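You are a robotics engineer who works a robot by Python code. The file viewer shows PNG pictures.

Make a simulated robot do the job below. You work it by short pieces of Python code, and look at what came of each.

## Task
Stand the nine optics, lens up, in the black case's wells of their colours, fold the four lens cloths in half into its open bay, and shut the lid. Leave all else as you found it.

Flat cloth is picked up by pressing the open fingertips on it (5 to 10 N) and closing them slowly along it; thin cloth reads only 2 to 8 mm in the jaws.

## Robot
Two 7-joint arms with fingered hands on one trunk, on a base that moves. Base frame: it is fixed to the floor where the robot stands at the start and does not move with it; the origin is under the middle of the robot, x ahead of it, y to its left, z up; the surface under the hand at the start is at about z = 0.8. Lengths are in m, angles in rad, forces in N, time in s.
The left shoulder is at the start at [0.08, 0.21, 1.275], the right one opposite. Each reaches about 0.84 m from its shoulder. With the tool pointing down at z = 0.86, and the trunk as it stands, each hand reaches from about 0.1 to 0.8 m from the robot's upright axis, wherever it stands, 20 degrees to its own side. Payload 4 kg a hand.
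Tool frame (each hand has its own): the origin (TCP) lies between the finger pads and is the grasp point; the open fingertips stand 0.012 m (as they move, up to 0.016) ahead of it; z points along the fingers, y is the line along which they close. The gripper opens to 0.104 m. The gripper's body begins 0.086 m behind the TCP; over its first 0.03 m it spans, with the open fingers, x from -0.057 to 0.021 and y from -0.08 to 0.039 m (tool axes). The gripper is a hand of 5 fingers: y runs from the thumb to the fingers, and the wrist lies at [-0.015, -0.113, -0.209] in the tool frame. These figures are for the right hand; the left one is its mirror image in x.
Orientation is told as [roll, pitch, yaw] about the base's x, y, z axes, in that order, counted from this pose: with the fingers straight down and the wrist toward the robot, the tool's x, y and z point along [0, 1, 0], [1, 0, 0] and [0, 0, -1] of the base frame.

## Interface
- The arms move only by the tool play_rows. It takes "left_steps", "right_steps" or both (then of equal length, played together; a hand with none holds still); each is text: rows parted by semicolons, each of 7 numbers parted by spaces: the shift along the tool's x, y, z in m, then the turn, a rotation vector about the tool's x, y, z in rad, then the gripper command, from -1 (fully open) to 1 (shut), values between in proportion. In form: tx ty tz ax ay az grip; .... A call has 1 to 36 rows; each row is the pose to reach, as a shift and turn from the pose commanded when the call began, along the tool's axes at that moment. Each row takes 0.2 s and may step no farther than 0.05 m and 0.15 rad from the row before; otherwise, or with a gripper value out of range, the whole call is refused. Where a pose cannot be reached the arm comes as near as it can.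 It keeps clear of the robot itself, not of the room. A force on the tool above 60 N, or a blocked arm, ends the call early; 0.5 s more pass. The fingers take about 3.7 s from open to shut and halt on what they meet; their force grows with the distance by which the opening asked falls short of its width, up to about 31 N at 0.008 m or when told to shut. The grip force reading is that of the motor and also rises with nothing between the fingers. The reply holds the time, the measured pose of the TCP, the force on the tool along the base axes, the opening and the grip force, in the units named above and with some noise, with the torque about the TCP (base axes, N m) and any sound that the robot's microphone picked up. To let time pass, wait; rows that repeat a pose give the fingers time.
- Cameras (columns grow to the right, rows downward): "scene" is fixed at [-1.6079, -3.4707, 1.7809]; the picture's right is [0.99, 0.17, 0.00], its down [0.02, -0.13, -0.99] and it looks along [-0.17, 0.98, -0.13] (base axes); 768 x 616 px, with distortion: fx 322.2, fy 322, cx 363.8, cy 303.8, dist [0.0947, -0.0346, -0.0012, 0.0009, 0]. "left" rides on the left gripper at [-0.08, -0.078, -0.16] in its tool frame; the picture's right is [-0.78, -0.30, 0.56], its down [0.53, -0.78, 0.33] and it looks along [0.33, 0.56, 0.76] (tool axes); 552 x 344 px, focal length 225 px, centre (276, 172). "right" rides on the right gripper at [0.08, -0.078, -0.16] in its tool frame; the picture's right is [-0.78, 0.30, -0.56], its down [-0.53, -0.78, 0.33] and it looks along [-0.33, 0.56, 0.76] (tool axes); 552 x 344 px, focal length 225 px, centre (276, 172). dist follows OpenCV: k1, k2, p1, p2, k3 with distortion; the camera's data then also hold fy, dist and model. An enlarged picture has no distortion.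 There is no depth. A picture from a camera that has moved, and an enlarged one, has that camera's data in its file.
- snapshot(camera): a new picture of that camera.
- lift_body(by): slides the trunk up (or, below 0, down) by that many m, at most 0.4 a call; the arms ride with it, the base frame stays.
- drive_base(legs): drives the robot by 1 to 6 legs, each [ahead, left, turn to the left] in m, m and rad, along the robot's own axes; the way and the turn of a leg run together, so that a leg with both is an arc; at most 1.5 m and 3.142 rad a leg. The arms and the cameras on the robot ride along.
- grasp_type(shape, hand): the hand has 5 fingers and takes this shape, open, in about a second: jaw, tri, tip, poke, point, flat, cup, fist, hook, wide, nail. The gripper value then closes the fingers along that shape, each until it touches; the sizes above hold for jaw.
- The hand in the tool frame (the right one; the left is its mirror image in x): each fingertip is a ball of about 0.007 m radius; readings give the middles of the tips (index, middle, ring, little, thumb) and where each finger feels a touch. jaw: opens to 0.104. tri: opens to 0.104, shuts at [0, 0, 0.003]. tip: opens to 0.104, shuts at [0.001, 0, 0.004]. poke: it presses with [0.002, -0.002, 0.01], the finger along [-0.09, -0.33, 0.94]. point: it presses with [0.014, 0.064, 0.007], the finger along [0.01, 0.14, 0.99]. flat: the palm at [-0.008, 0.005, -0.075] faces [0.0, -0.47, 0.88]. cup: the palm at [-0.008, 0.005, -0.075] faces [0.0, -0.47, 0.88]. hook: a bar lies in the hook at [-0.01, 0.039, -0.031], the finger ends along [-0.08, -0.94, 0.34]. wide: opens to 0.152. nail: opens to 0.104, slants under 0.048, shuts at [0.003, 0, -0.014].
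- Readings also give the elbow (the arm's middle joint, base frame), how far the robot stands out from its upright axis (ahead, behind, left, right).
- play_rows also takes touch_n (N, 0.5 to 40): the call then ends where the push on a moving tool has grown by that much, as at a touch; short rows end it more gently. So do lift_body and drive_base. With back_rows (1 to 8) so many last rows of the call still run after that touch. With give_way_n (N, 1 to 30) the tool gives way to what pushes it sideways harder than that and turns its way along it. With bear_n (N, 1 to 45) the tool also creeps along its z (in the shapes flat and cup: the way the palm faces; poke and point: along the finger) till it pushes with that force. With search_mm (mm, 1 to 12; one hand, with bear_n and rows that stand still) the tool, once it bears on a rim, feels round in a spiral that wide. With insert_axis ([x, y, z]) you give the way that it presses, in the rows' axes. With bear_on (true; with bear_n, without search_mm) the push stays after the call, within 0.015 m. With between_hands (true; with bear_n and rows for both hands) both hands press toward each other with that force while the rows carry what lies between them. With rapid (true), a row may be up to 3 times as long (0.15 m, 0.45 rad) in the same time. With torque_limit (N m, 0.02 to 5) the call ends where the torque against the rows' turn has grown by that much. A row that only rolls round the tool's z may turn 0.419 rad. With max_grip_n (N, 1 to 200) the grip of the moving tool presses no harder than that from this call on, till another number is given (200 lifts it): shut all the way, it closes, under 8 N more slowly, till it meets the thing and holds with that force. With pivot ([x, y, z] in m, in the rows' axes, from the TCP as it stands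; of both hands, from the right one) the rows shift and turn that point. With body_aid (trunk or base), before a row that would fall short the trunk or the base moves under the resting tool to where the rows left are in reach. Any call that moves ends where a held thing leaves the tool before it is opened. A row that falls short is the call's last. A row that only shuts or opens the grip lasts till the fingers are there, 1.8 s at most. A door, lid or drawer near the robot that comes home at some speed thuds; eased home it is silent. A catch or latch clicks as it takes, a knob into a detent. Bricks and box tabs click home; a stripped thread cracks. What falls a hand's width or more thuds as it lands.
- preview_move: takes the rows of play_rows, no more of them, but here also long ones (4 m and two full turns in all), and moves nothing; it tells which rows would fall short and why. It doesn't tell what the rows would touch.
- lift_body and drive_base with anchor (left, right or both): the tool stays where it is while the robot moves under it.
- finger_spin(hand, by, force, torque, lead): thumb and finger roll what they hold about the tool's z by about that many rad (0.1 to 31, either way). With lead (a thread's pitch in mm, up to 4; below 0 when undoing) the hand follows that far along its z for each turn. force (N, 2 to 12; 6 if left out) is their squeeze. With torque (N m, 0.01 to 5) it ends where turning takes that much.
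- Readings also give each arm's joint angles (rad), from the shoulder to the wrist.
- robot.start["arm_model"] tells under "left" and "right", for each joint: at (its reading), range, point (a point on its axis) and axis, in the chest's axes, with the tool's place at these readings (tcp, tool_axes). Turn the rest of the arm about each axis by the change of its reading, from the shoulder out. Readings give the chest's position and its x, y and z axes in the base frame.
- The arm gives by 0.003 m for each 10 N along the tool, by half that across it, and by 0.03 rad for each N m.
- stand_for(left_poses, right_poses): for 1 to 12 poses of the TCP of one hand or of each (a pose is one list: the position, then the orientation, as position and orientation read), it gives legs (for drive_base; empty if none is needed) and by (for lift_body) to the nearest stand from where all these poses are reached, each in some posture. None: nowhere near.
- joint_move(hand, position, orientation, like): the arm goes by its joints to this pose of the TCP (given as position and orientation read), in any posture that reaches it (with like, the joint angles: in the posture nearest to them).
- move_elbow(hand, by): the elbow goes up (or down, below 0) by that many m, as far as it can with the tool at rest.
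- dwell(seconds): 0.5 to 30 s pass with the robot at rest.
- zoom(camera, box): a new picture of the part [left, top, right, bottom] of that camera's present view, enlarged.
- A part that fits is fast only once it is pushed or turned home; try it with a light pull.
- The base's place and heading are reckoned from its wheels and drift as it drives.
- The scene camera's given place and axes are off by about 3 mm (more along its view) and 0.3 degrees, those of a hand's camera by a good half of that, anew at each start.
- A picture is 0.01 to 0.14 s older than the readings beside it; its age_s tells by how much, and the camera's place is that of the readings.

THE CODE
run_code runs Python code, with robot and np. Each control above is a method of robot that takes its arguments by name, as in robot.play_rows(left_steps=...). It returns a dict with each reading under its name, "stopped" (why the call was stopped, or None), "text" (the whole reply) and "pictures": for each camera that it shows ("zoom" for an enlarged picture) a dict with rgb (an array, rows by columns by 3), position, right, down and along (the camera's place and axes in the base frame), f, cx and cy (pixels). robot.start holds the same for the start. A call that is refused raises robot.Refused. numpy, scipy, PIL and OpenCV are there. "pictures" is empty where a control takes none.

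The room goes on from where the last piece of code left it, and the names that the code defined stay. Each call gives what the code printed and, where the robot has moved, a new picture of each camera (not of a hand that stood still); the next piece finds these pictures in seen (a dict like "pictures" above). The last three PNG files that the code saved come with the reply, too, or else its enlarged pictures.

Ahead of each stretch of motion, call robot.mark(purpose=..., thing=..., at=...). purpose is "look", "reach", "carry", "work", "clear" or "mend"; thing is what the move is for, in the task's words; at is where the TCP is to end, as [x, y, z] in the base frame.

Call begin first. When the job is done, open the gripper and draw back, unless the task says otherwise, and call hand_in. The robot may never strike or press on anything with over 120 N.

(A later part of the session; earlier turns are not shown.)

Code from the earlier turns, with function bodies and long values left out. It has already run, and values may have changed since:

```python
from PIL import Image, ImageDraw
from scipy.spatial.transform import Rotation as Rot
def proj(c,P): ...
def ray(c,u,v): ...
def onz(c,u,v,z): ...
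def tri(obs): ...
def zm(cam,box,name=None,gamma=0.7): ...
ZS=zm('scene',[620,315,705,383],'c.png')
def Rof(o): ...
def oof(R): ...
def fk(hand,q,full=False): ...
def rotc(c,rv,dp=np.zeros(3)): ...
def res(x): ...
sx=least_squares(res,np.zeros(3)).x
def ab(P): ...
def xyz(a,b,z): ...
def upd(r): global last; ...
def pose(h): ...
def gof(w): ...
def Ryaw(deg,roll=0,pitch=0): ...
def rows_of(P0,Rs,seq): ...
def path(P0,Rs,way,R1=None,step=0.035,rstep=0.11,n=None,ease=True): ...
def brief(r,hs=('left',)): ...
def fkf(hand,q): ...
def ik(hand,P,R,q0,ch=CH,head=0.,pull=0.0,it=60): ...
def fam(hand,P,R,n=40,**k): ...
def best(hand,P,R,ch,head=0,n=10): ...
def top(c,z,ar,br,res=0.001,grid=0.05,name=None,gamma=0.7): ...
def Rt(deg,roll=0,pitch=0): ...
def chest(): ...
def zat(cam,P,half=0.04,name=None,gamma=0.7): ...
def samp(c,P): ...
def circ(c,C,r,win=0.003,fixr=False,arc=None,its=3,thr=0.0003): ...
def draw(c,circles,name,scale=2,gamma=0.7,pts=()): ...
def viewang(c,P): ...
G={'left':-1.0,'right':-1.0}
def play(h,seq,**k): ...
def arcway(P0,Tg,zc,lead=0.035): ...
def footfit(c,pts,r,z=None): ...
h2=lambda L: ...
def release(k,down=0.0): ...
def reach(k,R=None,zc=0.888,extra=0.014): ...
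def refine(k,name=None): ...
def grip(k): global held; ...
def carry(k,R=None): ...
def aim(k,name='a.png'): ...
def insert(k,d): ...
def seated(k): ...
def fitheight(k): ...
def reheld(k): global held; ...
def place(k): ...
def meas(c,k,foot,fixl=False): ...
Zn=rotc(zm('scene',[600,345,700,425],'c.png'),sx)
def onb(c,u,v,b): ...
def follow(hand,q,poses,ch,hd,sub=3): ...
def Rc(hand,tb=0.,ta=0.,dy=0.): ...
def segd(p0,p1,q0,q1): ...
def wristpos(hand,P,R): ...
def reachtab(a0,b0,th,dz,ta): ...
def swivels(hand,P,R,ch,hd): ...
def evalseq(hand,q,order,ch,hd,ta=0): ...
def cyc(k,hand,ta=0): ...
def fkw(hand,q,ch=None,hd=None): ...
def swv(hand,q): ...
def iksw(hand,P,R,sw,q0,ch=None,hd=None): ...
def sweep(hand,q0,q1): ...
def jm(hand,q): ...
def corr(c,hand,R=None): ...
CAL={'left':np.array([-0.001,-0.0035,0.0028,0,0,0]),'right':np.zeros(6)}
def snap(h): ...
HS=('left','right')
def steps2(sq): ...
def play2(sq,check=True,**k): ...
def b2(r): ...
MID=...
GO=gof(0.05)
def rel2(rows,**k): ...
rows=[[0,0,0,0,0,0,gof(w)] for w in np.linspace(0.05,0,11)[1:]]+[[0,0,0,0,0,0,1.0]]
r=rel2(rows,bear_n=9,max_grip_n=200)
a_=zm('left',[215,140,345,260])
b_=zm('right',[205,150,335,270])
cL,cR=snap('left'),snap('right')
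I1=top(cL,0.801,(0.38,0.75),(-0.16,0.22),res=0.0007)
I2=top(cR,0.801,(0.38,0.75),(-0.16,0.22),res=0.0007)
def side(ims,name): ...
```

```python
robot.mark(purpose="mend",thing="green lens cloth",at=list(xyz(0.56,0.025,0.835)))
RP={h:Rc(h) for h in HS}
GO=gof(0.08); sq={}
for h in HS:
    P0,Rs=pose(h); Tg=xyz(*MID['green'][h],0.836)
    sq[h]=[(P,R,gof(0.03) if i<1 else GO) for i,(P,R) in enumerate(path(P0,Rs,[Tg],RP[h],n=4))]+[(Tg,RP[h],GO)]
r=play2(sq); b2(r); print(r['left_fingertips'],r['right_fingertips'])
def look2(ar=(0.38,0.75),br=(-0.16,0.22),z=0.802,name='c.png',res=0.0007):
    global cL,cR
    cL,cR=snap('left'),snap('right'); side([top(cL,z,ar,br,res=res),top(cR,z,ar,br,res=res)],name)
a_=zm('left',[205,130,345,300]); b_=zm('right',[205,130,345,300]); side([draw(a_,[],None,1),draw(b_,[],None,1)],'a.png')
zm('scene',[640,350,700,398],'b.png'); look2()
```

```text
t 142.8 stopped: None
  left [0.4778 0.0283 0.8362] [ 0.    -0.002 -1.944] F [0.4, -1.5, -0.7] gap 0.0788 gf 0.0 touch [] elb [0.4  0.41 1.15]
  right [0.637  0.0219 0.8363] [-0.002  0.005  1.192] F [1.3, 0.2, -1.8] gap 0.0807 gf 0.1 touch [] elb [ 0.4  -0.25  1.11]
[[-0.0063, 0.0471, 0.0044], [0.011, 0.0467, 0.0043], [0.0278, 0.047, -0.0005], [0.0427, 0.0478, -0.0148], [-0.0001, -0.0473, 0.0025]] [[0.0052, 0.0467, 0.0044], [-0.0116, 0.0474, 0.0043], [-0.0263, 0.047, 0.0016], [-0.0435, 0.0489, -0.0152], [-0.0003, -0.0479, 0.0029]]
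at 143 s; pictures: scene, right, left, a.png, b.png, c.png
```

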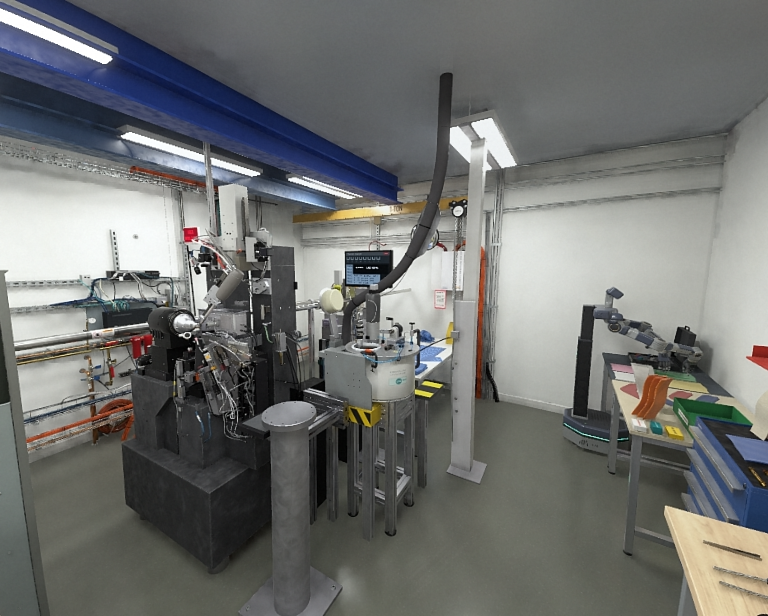

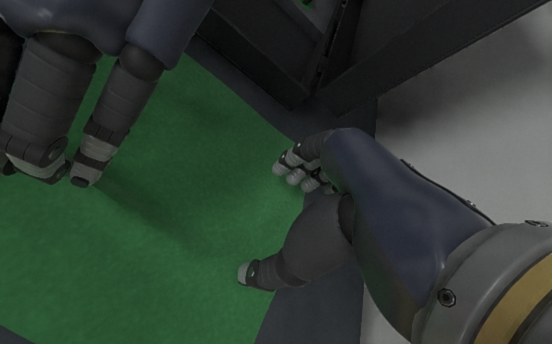

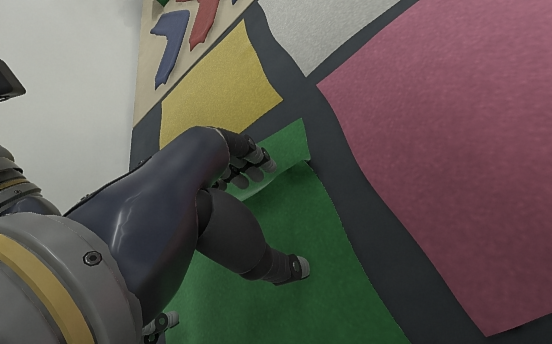

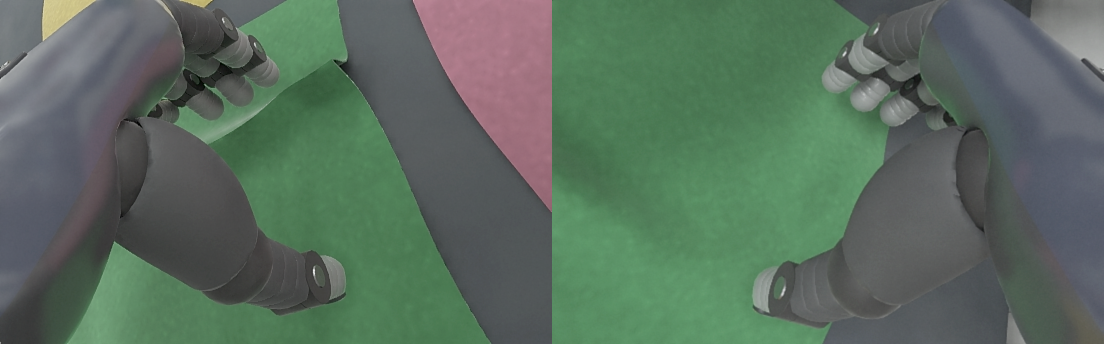

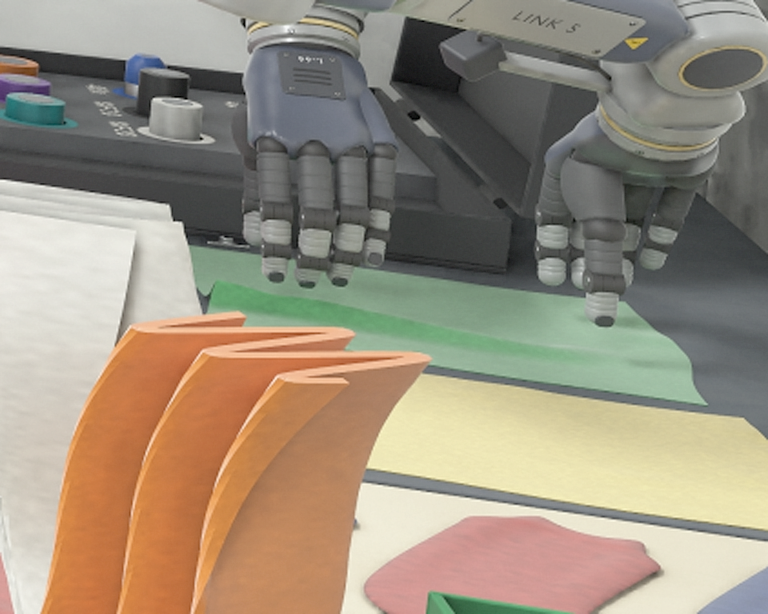

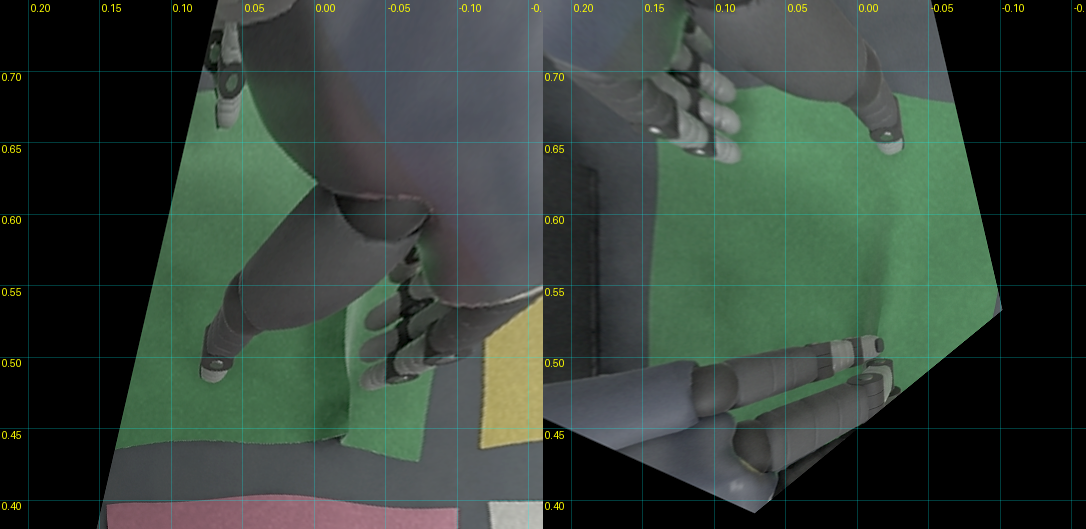

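```python
import os,glob
fs=sorted(glob.glob('/workdir/runs/start0/*.png'),key=os.path.getmtime)
print([os.path.basename(f) for f in fs[-45:]])
f=[f for f in fs if 'left' in f][-1]; print(Image.open(f).info)
```

```text
['tl.png', 'tr.png', 'z.png', 'a.png', 'b.png', 'c.png']
Traceback (most recent call last):
  File "code55", line 5, in <module>
    f=[f for f in fs if 'left' in f][-1]; print(Image.open(f).info)
      ~~~~~~~~~~~~~~~~~~~~~~~~~~~~~~^^^^
IndexError: list index out of range
at 143 s; pictures: none, as the robot has not moved
```

```python
def sc(box=[640,350,700,398],name=None): return rotc(zm('scene',box,name),sx)
Zq=sc([650,360,702,402])
side([top(Zn,0.802,(0.38,0.75),(-0.16,0.22),res=0.0007),top(Zq,0.802,(0.38,0.75),(-0.16,0.22),res=0.0007)],'c.png')
```

```text
at 143 s; pictures: c.png
```

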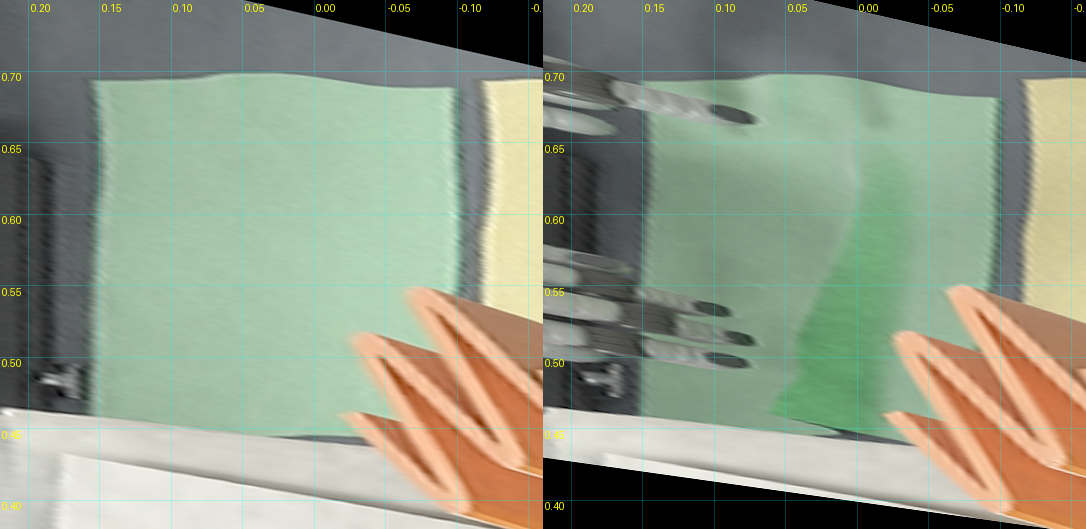

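```python
RP={h:Rc(h)@Rot.from_rotvec([0.03,0,0]).as_matrix() for h in HS}
GO=gof(0.076)
sq={'left':[(xyz(0.478,b,z),RP['left'],GO) for b,z in[(0.042,0.831),(0.05,0.821),(0.045,0.817),(0.037,0.8155)]],
    'right':[(xyz(0.637,b,z),RP['right'],GO) for b,z in[(0.014,0.831),(0.008,0.822),(0.006,0.817),(0.006,0.815)]]}
r=play2(sq); b2(r)
robot.mark(purpose="work",thing="green lens cloth",at=list(xyz(0.56,0.022,0.812)))
r=rel2([[0,0,0,0,0,0,GO]]*4+[[0,0,0,0,0,0,1.0]]*3,bear_n=6); b2(r)
for h in HS: print(r.get(h+'_touch'),r[h+'_fingertips'],r[h+'_ft_force'])
def lookhands(name='a.png'):
    a_=zm('left',[205,120,385,290]); b_=zm('right',[165,120,345,290]); side([draw(a_,[],None,1),draw(b_,[],None,1)],name)
lookhands(); Zq=sc(name='b.png'); look2()
```

```text
t 144.0 stopped: None
  left [0.4779 0.0374 0.8156] [ 0.     0.031 -1.955] F [0.2, 0.6, 0.2] gap 0.0768 gf 0.0 touch [] elb [0.39 0.41 1.14]
  right [0.6368 0.0058 0.8151] [-0.002  0.023  1.194] F [1.6, -1.4, -2.6] gap 0.0772 gf 0.1 touch [] elb [ 0.39 -0.25  1.1 ]
t 149.0 stopped: stopped in row 5 (right hand): the held thing left the tool; the commanded pose is now the measured one
  left [0.4782 0.0349 0.814 ] [ 0.004  0.016 -1.955] F [-0.08, -0.8, 4.92] gap 0.0144 gf 27.4 touch [] elb [0.39 0.41 1.14]
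  right [0.638  0.0096 0.8126] [-0.003  0.009  1.197] F [0.53, -0.28, 5.54] gap 0.0195 gf 0.0 touch [1, None, None, None, None] elb [ 0.39 -0.24  1.1 ]
None [[-0.0057, 0.0249, 0.0029], [0.0103, 0.0293, 0.0032], [0.0279, 0.031, 0.0013], [0.0417, 0.033, -0.0126], [-0.0011, 0.0203, -0.0057]] [1.2, -2.3, 0.0]
[[0.0105, 0.0207, 0.0126], None, None, None, None] [[0.0064, 0.0195, 0.0039], [-0.011, 0.0371, 0.0048], [-0.0283, 0.0265, -0.0003], [-0.0433, 0.0303, -0.0124], [-0.0011, -0.0061, 0.0029]] [1.8, -1.5, 1.1]
at 150 s; pictures: scene, right, left, a.png, b.png, c.png
```

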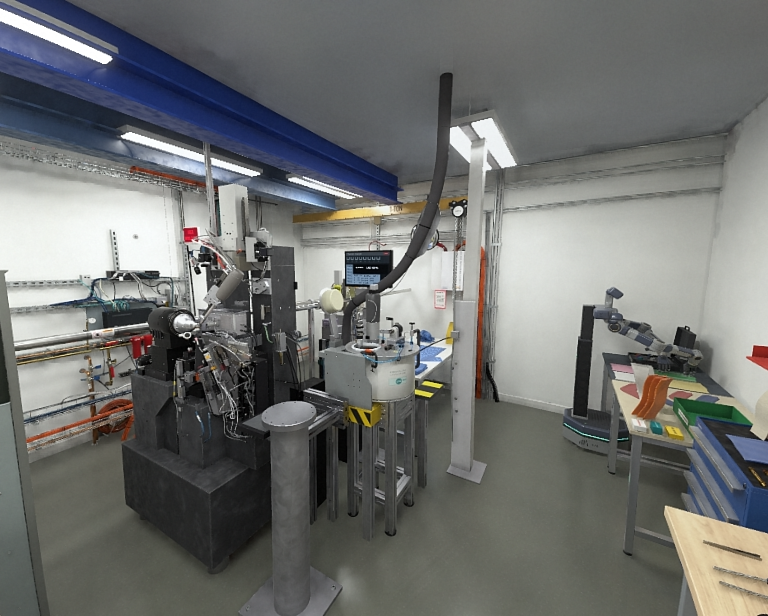

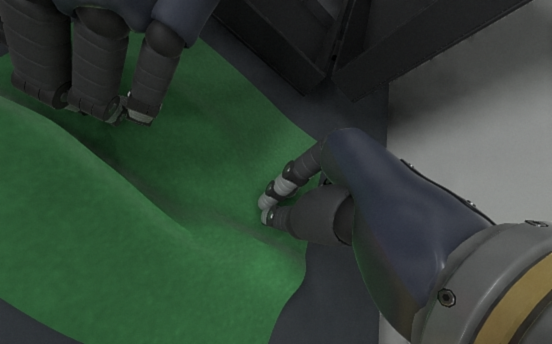

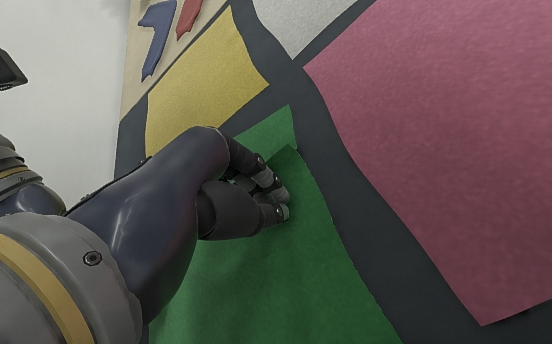

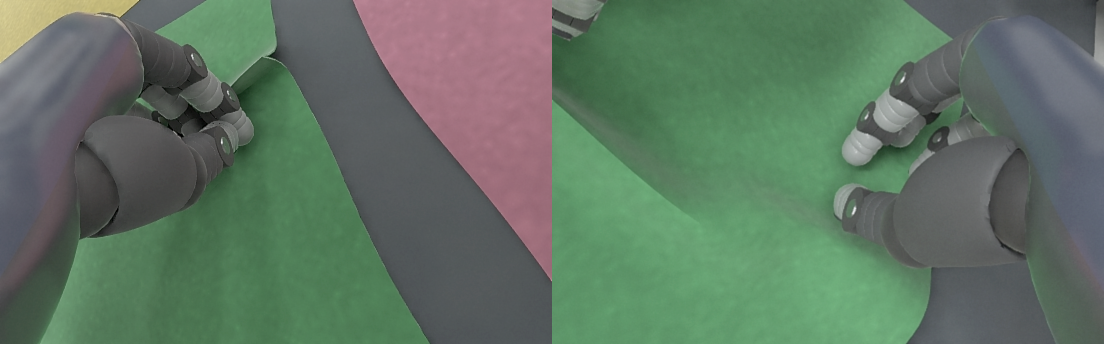

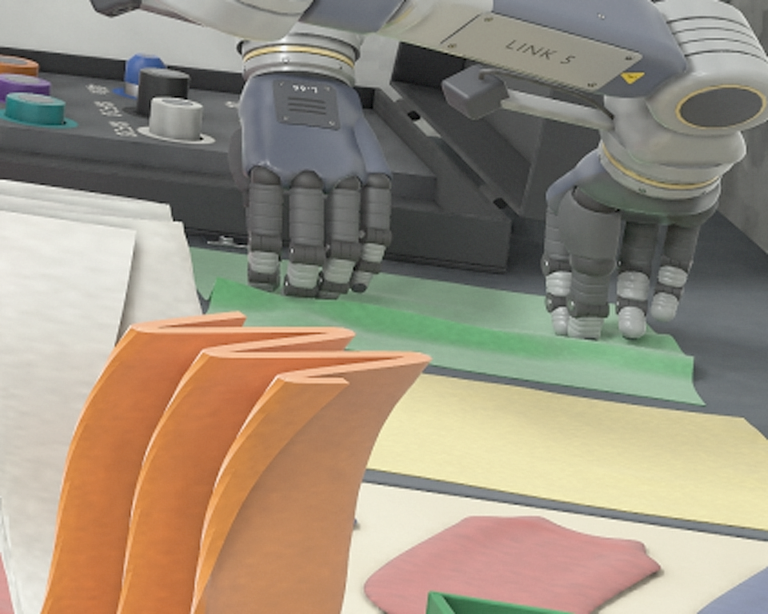

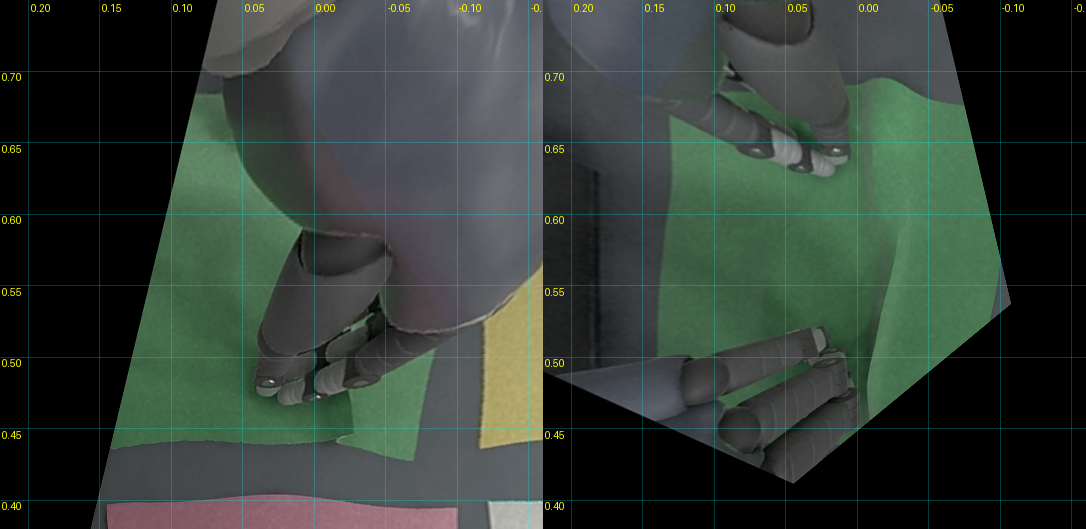

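```python
r=upd(robot.dwell(seconds=0.6)); b2(r)
for h in HS: print(r.get(h+'_touch'),r[h+'_fingertips'],r[h+'_ft_force'])
a_=zm('left',[235,130,335,240]); b_=zm('right',[215,150,315,260]); draw(a_,[],'a.png'); draw(b_,[],'b.png')
Zq=sc([655,362,697,392],'c.png')
```

```text
t 150.8 stopped: None
  left [0.4779 0.0357 0.8136] [ 0.004  0.018 -1.955] F [2.28, -2.12, -0.89] gap 0.0 gf 2.7 touch [] elb [0.39 0.41 1.14]
  right [0.6379 0.0108 0.8134] [-0.002  0.009  1.197] F [2.35, -0.23, 1.53] gap 0.0 gf 0.0 touch [] elb [ 0.39 -0.24  1.1 ]
None [[-0.0063, 0.0033, 0.0045], [0.0106, 0.0034, 0.004], [0.0271, 0.0035, 0.001], [0.0432, 0.0052, -0.0123], [0.0018, -0.0063, 0.003]] [3.0, -1.9, -1.4]
None [[0.0067, 0.0094, 0.0056], [-0.0111, 0.0225, 0.0046], [-0.0282, 0.0001, -0.0001], [-0.0424, 0.0029, -0.0119], [-0.0009, -0.0014, 0.003]] [2.3, -0.1, 1.8]
at 152 s; pictures: scene, a.png, b.png, c.png
```

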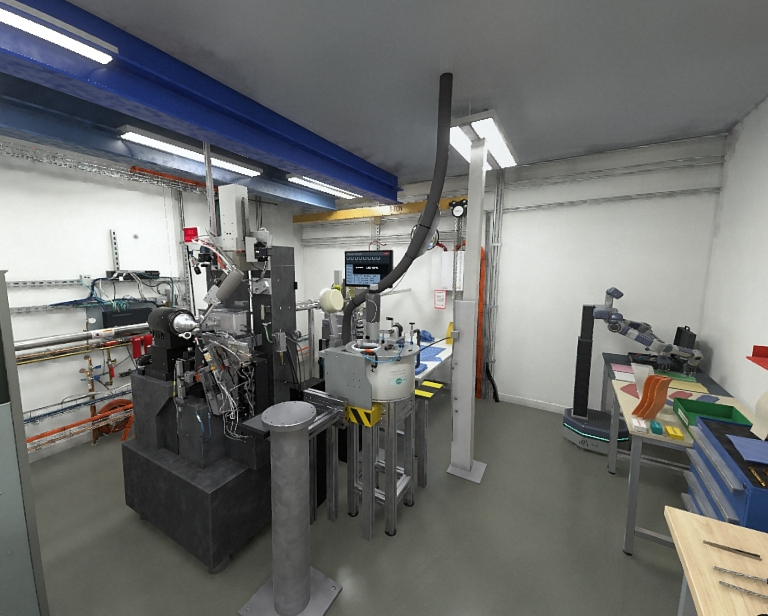

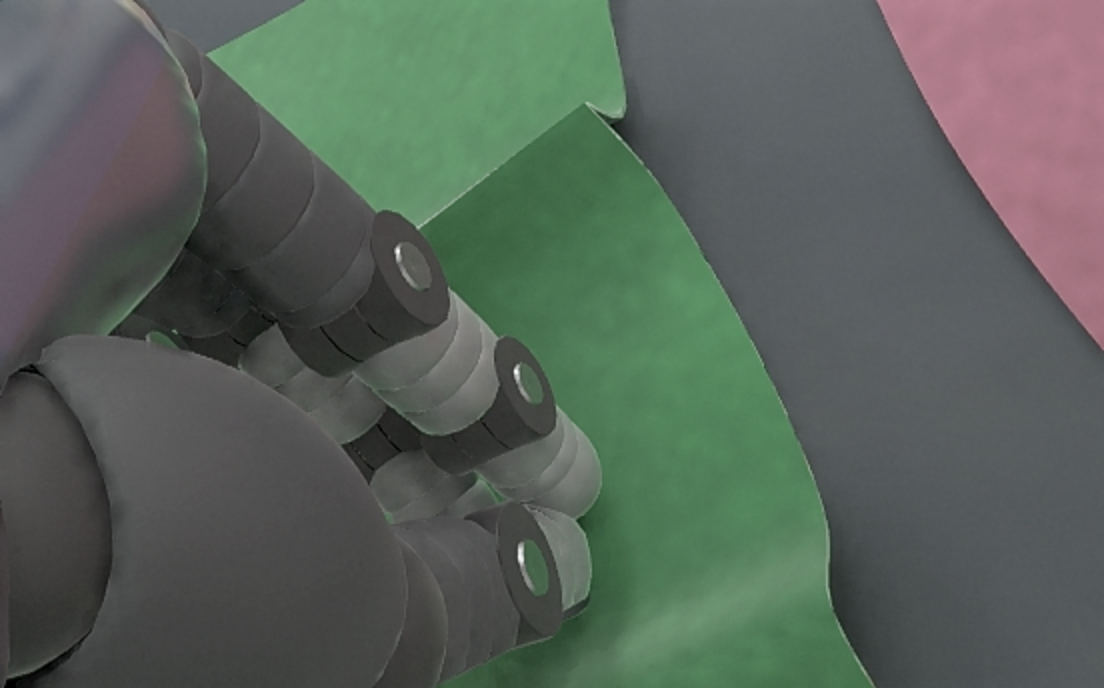

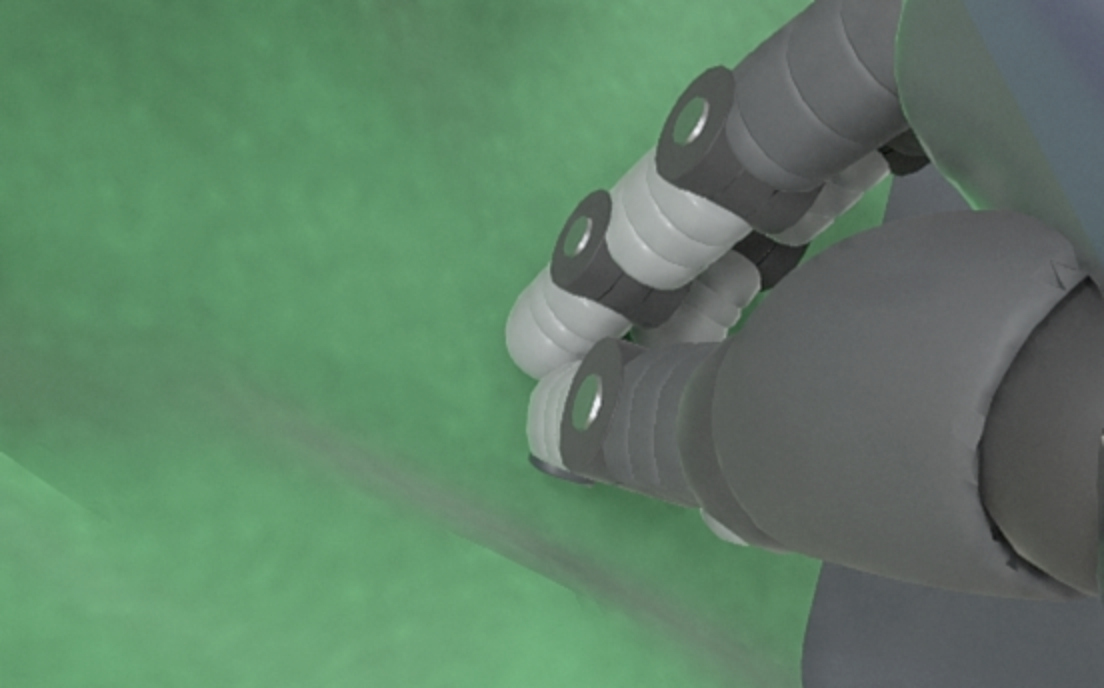

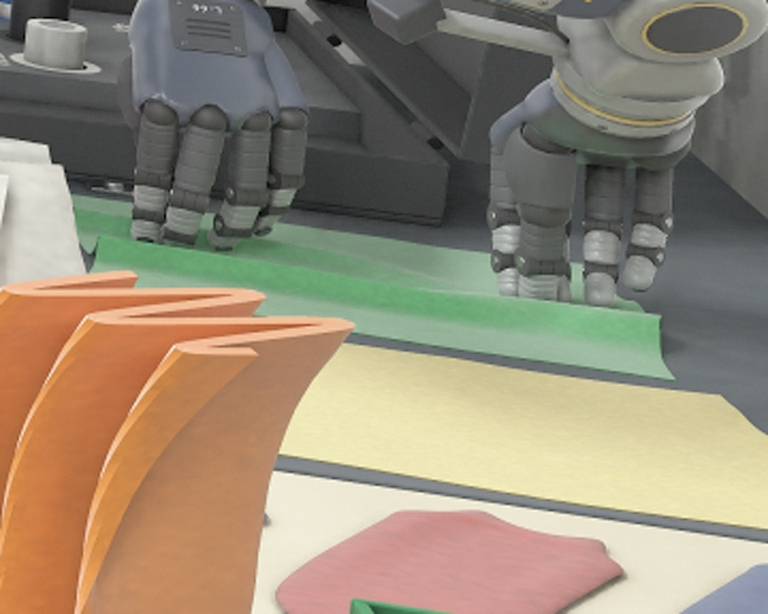

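```python
robot.mark(purpose="mend",thing="green lens cloth",at=list(xyz(0.56,-0.085,0.813)))
RP={h:Rc(h) for h in HS}; g=gof(0.008)
sq={}
for h,(a,b) in {'left':(0.485,-0.058),'right':(0.63,-0.068)}.items():
    P0,Rs=pose(h); Tg=xyz(a,b,0.8165)
    sq[h]=[(P,R,g) for P,R in path(P0,Rs,arcway(P0,Tg,0.848,0.02),RP[h],n=8)]
r=play2(sq); b2(r)
for h in HS: print(r[h+'_fingertips'])
lookhands(); Zq=sc([650,360,702,402],'b.png')
cL,cR=snap('left'),snap('right'); ar=(0.38,0.75); br=(-0.16,0.22)
side([top(c,0.802,ar,br,res=0.0008) for c in(cL,cR,Zq)],'c.png')
```

```text
t 154.8 stopped: None
  left [ 0.4856 -0.0577  0.8164] [ 0.002  0.003 -1.95 ] F [0.8, -1.3, -1.9] gap 0.007 gf 0.1 touch [] elb [0.42 0.33 1.13]
  right [ 0.6298 -0.0688  0.8144] [0.    0.005 1.197] F [0.5, -0.5, -1.6] gap 0.0082 gf 0.0 touch [] elb [ 0.37 -0.29  1.1 ]
[[-0.0073, 0.0112, 0.0042], [0.0112, 0.0107, 0.0034], [0.0285, 0.0112, 0.0015], [0.0429, 0.0142, -0.0118], [0.0003, -0.0121, 0.0027]]
[[0.0061, 0.0109, 0.0035], [-0.0108, 0.0113, 0.0039], [-0.028, 0.0112, -0.0006], [-0.0421, 0.0138, -0.0117], [0.001, -0.0122, 0.0029]]
at 155 s; pictures: scene, right, left, a.png, b.png, c.png
```

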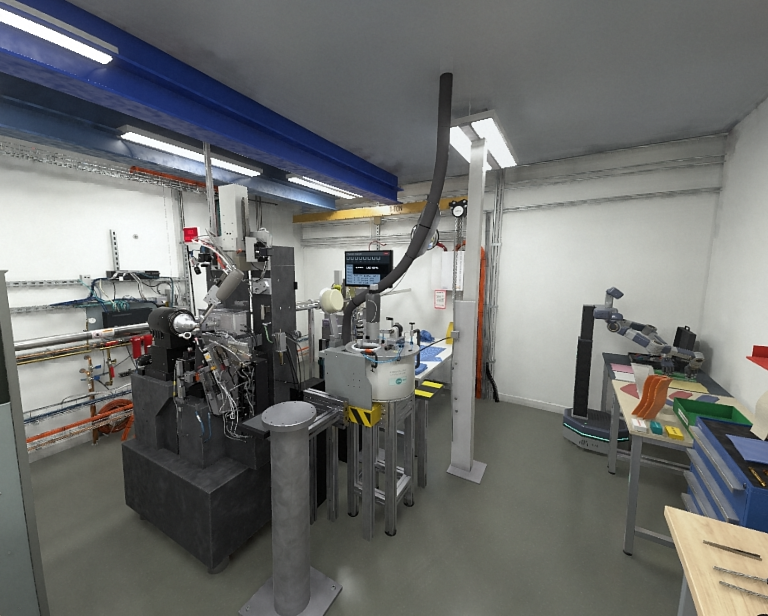

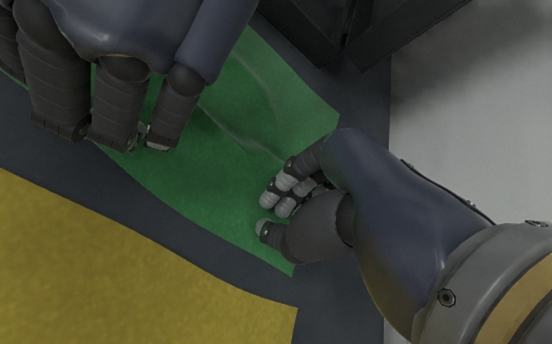

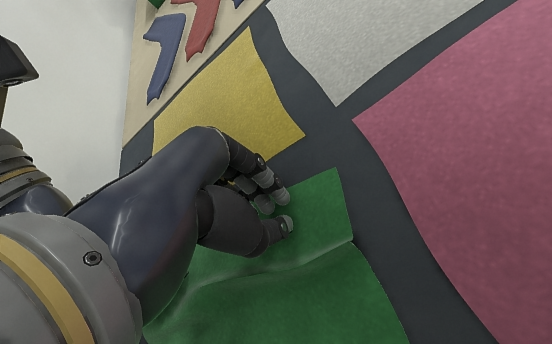

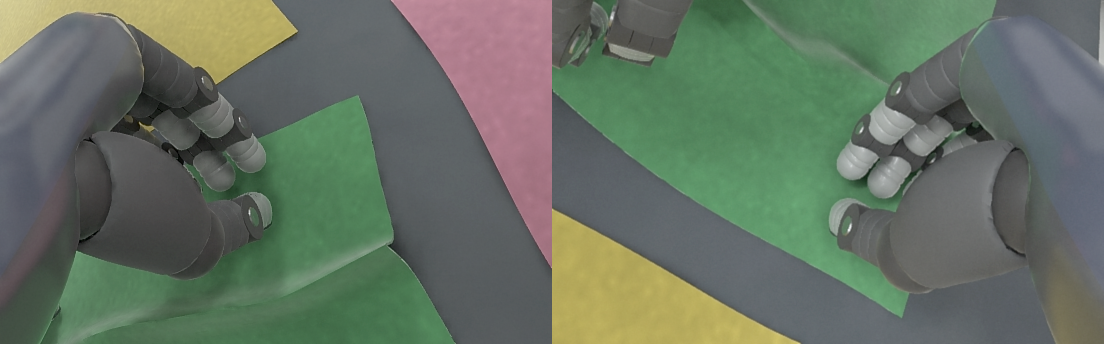

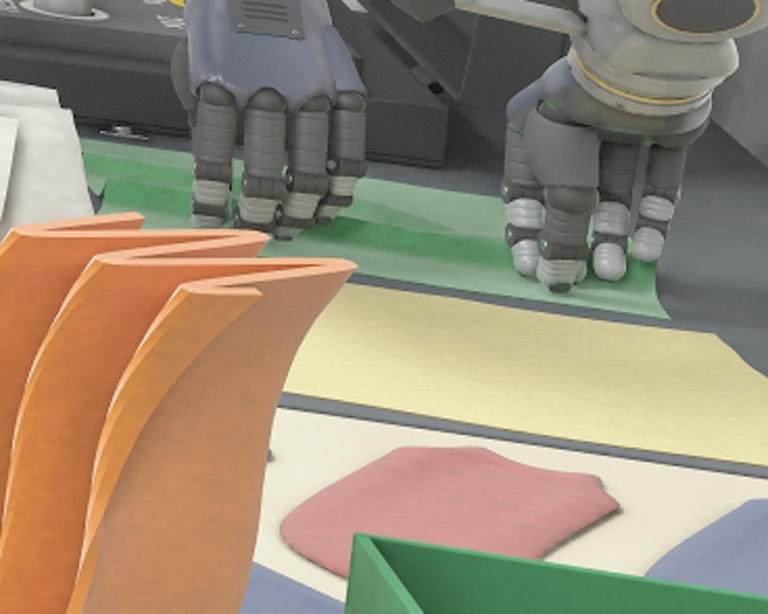

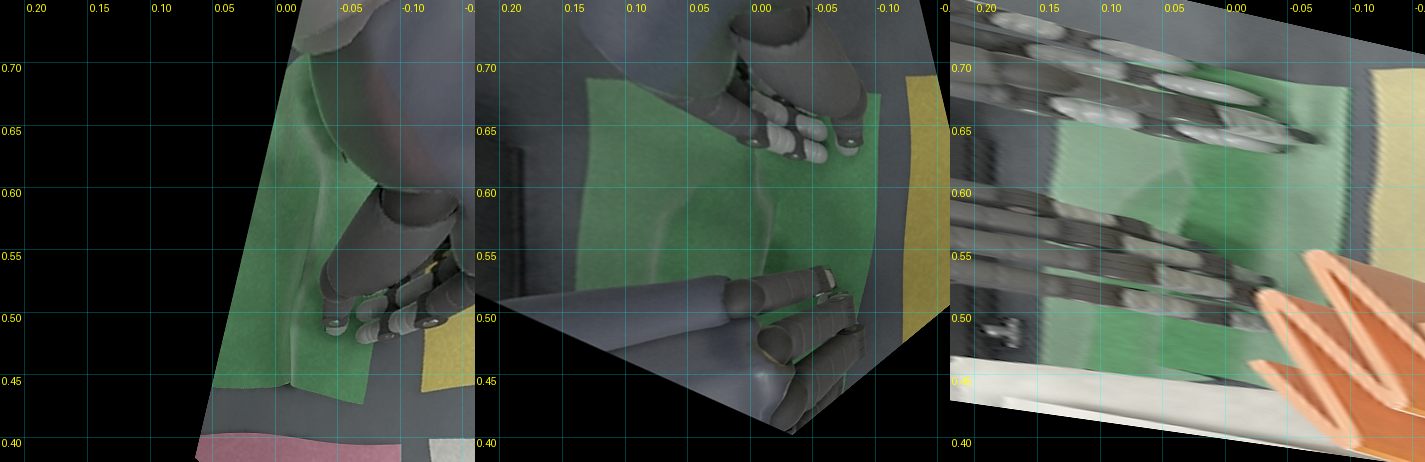

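```python
def rel2h(rw,**k):
    st={h+'_steps':'; '.join(' '.join('%.5f'%v for v in row) for row in rw[h]) for h in HS}
    r=upd(robot.play_rows(**st,**k))
    for h in HS: G[h]=rw[h][-1][6]
    return r
u=[0,0,0,0,0.2,0.45,0.7,0.9,1.0]
r=rel2h({'left':[[0,0.032*x,0,0,0,0,g] for x in u],'right':[[0,-0.021*x,0,0,0,0,g] for x in u]},bear_n=5); b2(r)
for h in HS: print(r.get(h+'_touch'),r[h+'_fingertips'],r[h+'_ft_force'])
def look3(ar=(0.38,0.75),br=(-0.16,0.22),box=[650,360,702,402],z=0.802):
    global cL,cR,Zq
    lookhands(); Zq=sc(box,'b.png'); cL,cR=snap('left'),snap('right')
    side([top(c,z,ar,br,res=0.0008) for c in(cL,cR,Zq)],'c.png')
look3()
```

```text
t 157.1 stopped: None
  left [ 0.4857 -0.0885  0.8136] [ 0.     0.007 -1.949] F [3.2, 4.3, 5.6] gap 0.0078 gf 0.0 touch [None, None, None, None, 1] elb [0.42 0.3  1.12]
  right [ 0.6296 -0.0865  0.8127] [-0.002 -0.004  1.197] F [4.4, 2.2, 4.7] gap 0.009 gf 0.0 touch [] elb [ 0.37 -0.3   1.09]
[None, None, None, None, [-0.0038, -0.0167, 0.0123]] [[-0.0064, 0.0109, 0.0042], [0.0112, 0.0107, 0.0034], [0.0285, 0.0112, 0.0015], [0.0429, 0.0142, -0.0118], [0.0002, -0.0127, 0.0031]] [3.2, 4.3, 5.6]
None [[0.0058, 0.0139, 0.0051], [-0.0108, 0.0113, 0.0039], [-0.0281, 0.0112, 0.0005], [-0.0421, 0.0119, -0.0117], [-0.0004, -0.0107, 0.0031]] [4.4, 2.2, 4.7]
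at 157 s; pictures: scene, right, left, a.png, b.png, c.png
```

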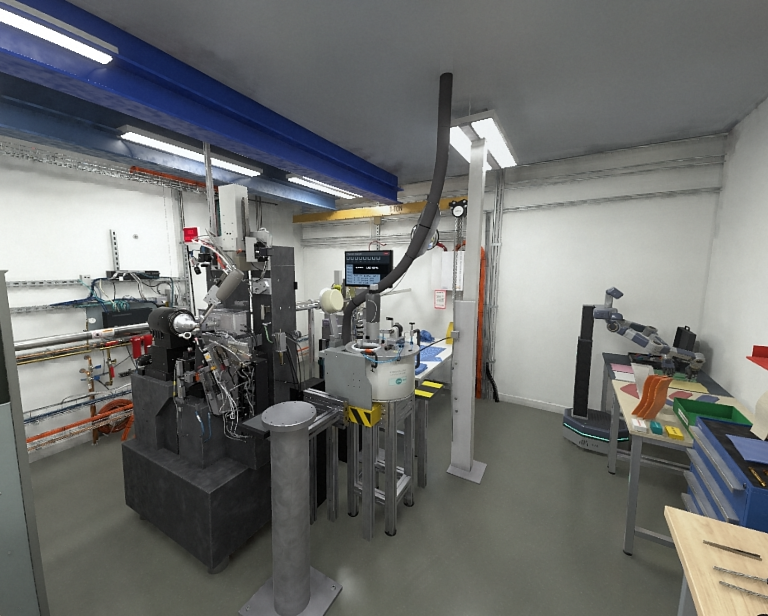

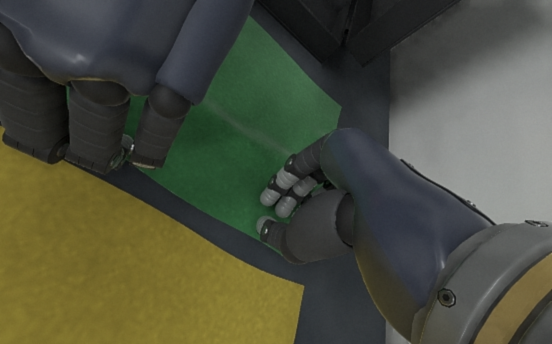

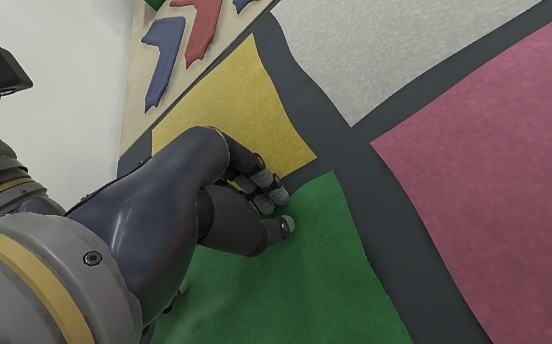

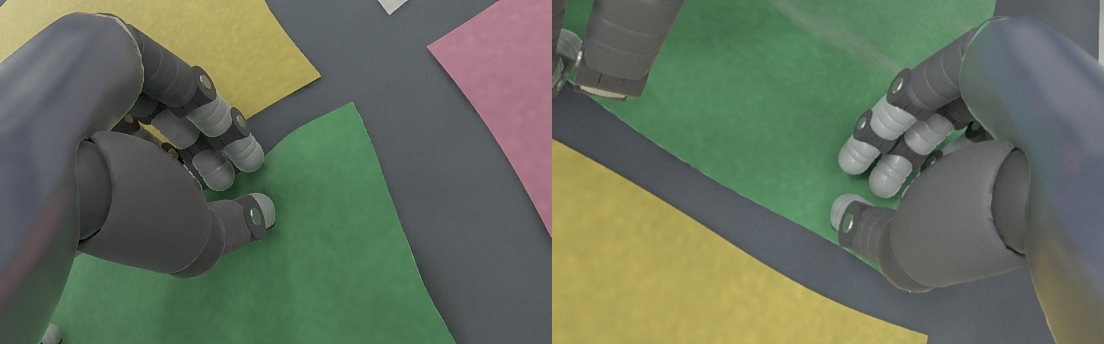

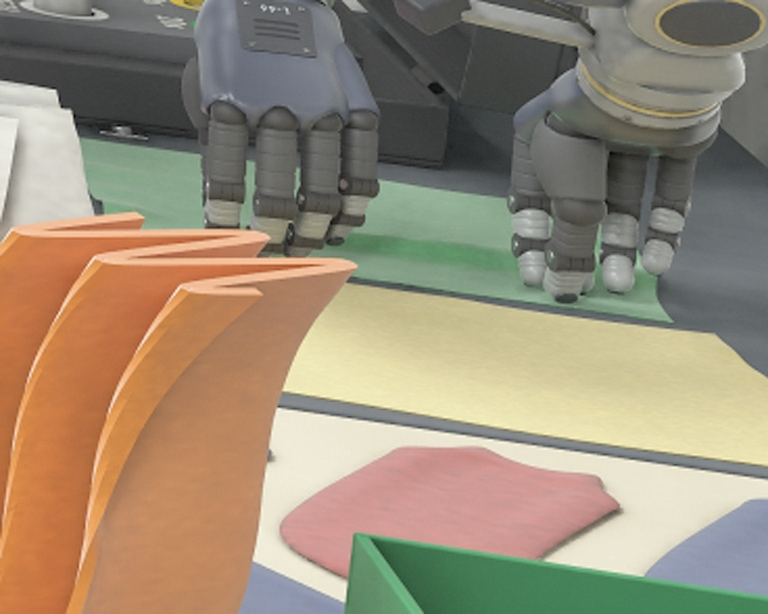

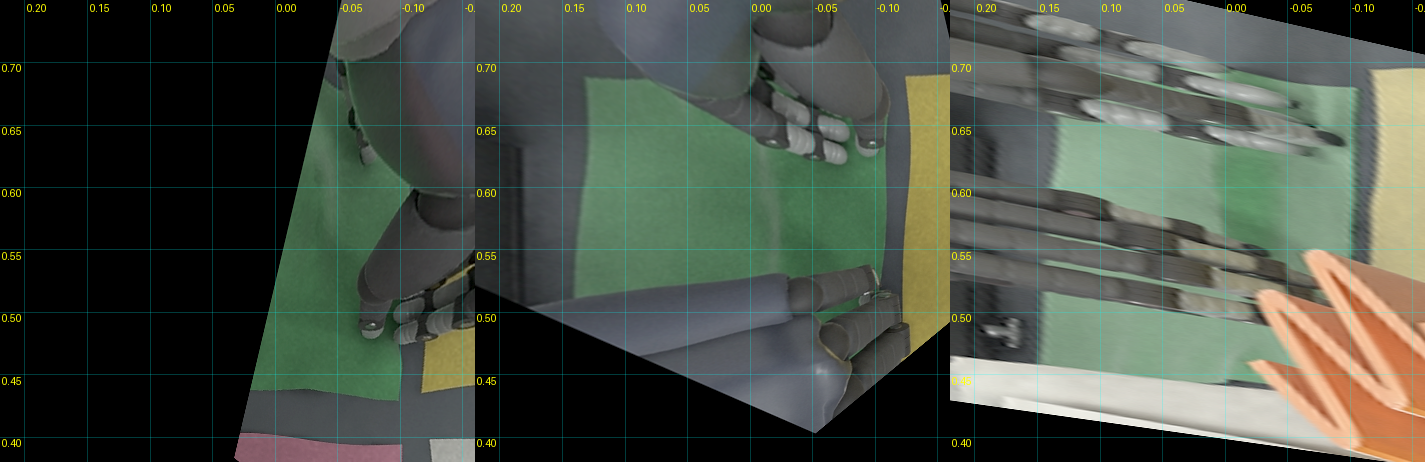

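```python
def toolcam(c,hand):
    P,R=pose(hand); o=dict(c); o['position']=R.T@(c['position']-P)+CAL[hand][:3]
    for k in('right','down','along'): o[k]=R.T@c[k]
    return o
def onx(c,u,v,x): d=ray(c,u,v); return c['position']+d*(x-c['position'][0])/d[0]
c0=toolcam(robot.snapshot(camera='left')['pictures']['left'],'left')
c1=toolcam(zm('left',[205,130,345,300]),'left'); c2=toolcam(zm('left',[215,140,345,260]),'left'); c3=toolcam(zm('left',[205,120,385,290]),'left')
for nm,c,uv,tip,x in[('thumb .104',c0,(298,272),[0,-0.0587,0.002],-0.009),('thumb .08',c1,(319,272),[0,-0.0473,0.0025],-0.009),('thumb .03',c2,(600/2,582/2),[0,-0.023,0.003],-0.009),('thumb .008',c3,(256,216),[0,-0.0127,0.003],-0.009),
                     ('index .104',c0,(257,149),[-0.006,0.0584,0.0024],-0.014),('index .08',c1,(256,50),[-0.006,0.047,0.0044],-0.014),('index .03',c2,(517/2,165/2),[-0.006,0.023,0.004],-0.014),('index .008',c3,(241,122),[-0.006,0.011,0.004],-0.014)]:
    J=onx(c,*uv,x); d=np.array(tip)-J; print(nm,J,'slant toward +y %.0f deg, len %.3f'%(np.degrees(np.arctan2(d[1],d[2])),np.hypot(d[1],d[2])))
Image.fromarray(ZS['rgb'][120:250,310:540]).resize((920,520),Image.BICUBIC).save('a.png')
```

```text
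thumb .104 [-0.009  -0.0544 -0.0163] slant toward +y -13 deg, len 0.019
thumb .08 [-0.009  -0.0495 -0.0151] slant toward +y 7 deg, len 0.018
thumb .03 [-0.009  -0.0335 -0.015 ] slant toward +y 30 deg, len 0.021
thumb .008 [-0.009  -0.0217 -0.0122] slant toward +y 30 deg, len 0.018
index .104 [-0.014   0.0479 -0.0238] slant toward +y 22 deg, len 0.028
index .08 [-0.014   0.0474 -0.0122] slant toward +y -1 deg, len 0.017
index .03 [-0.014  0.034 -0.005] slant toward +y -51 deg, len 0.014
index .008 [-0.014   0.0206 -0.0062] slant toward +y -43 deg, len 0.014
at 157 s; pictures: a.png
```

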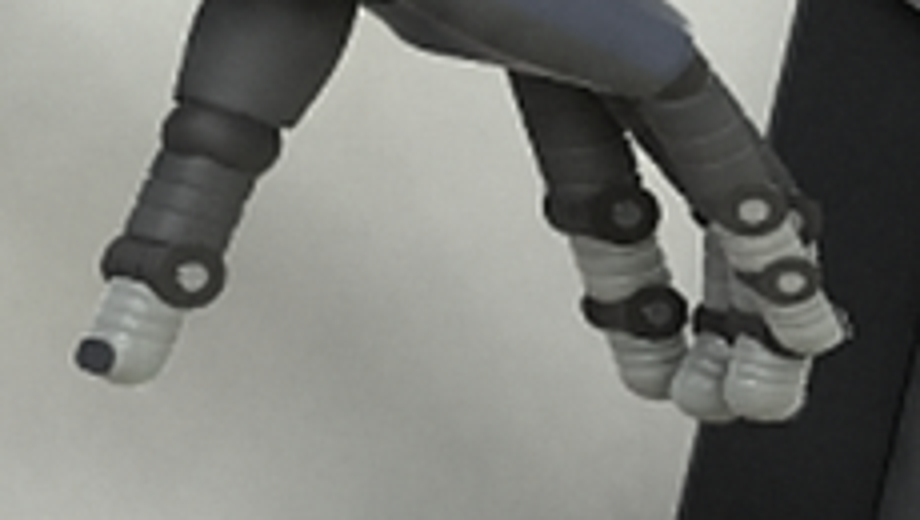

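```python
robot.mark(purpose="reach",thing="green lens cloth",at=list(xyz(0.56,0.016,0.813)))
RP={h:Rc(h)@Rot.from_rotvec([-0.016,0,0]).as_matrix() for h in HS}
sq={}
for h,(a,b) in {'left':(0.478,0.021),'right':(0.632,0.0105)}.items():
    P0,Rs=pose(h); Tg=xyz(a,b,0.819)
    sq[h]=[(P,R,g if i<1 else -1.0) for i,(P,R) in enumerate(path(P0,Rs,arcway(P0,Tg,0.842,0.02),RP[h],n=17))]
r=play2(sq); b2(r)
for h in HS: print(r[h+'_fingertips'])
look3()
```

```text
t 161.0 stopped: None
  left [0.4782 0.0201 0.8156] [ 0.002 -0.016 -1.949] F [2.2, -1.3, 1.3] gap 0.0983 gf 0.0 touch [] elb [0.39 0.4  1.12]
  right [0.6325 0.0076 0.814 ] [ 0.    -0.007  1.197] F [2.3, 0.4, -2.2] gap 0.101 gf 0.0 touch [] elb [ 0.39 -0.25  1.09]
[[-0.0059, 0.0567, 0.0033], [0.0111, 0.0587, 0.0042], [0.0276, 0.0583, -0.0003], [0.0431, 0.0565, -0.0186], [0.0006, -0.0588, 0.0019]]
[[0.0054, 0.0572, 0.0023], [-0.0109, 0.0587, 0.0041], [-0.0282, 0.0592, 0.0005], [-0.0431, 0.0565, -0.0188], [0.0, -0.0598, 0.0023]]
at 161 s; pictures: scene, right, left, a.png, b.png, c.png
```

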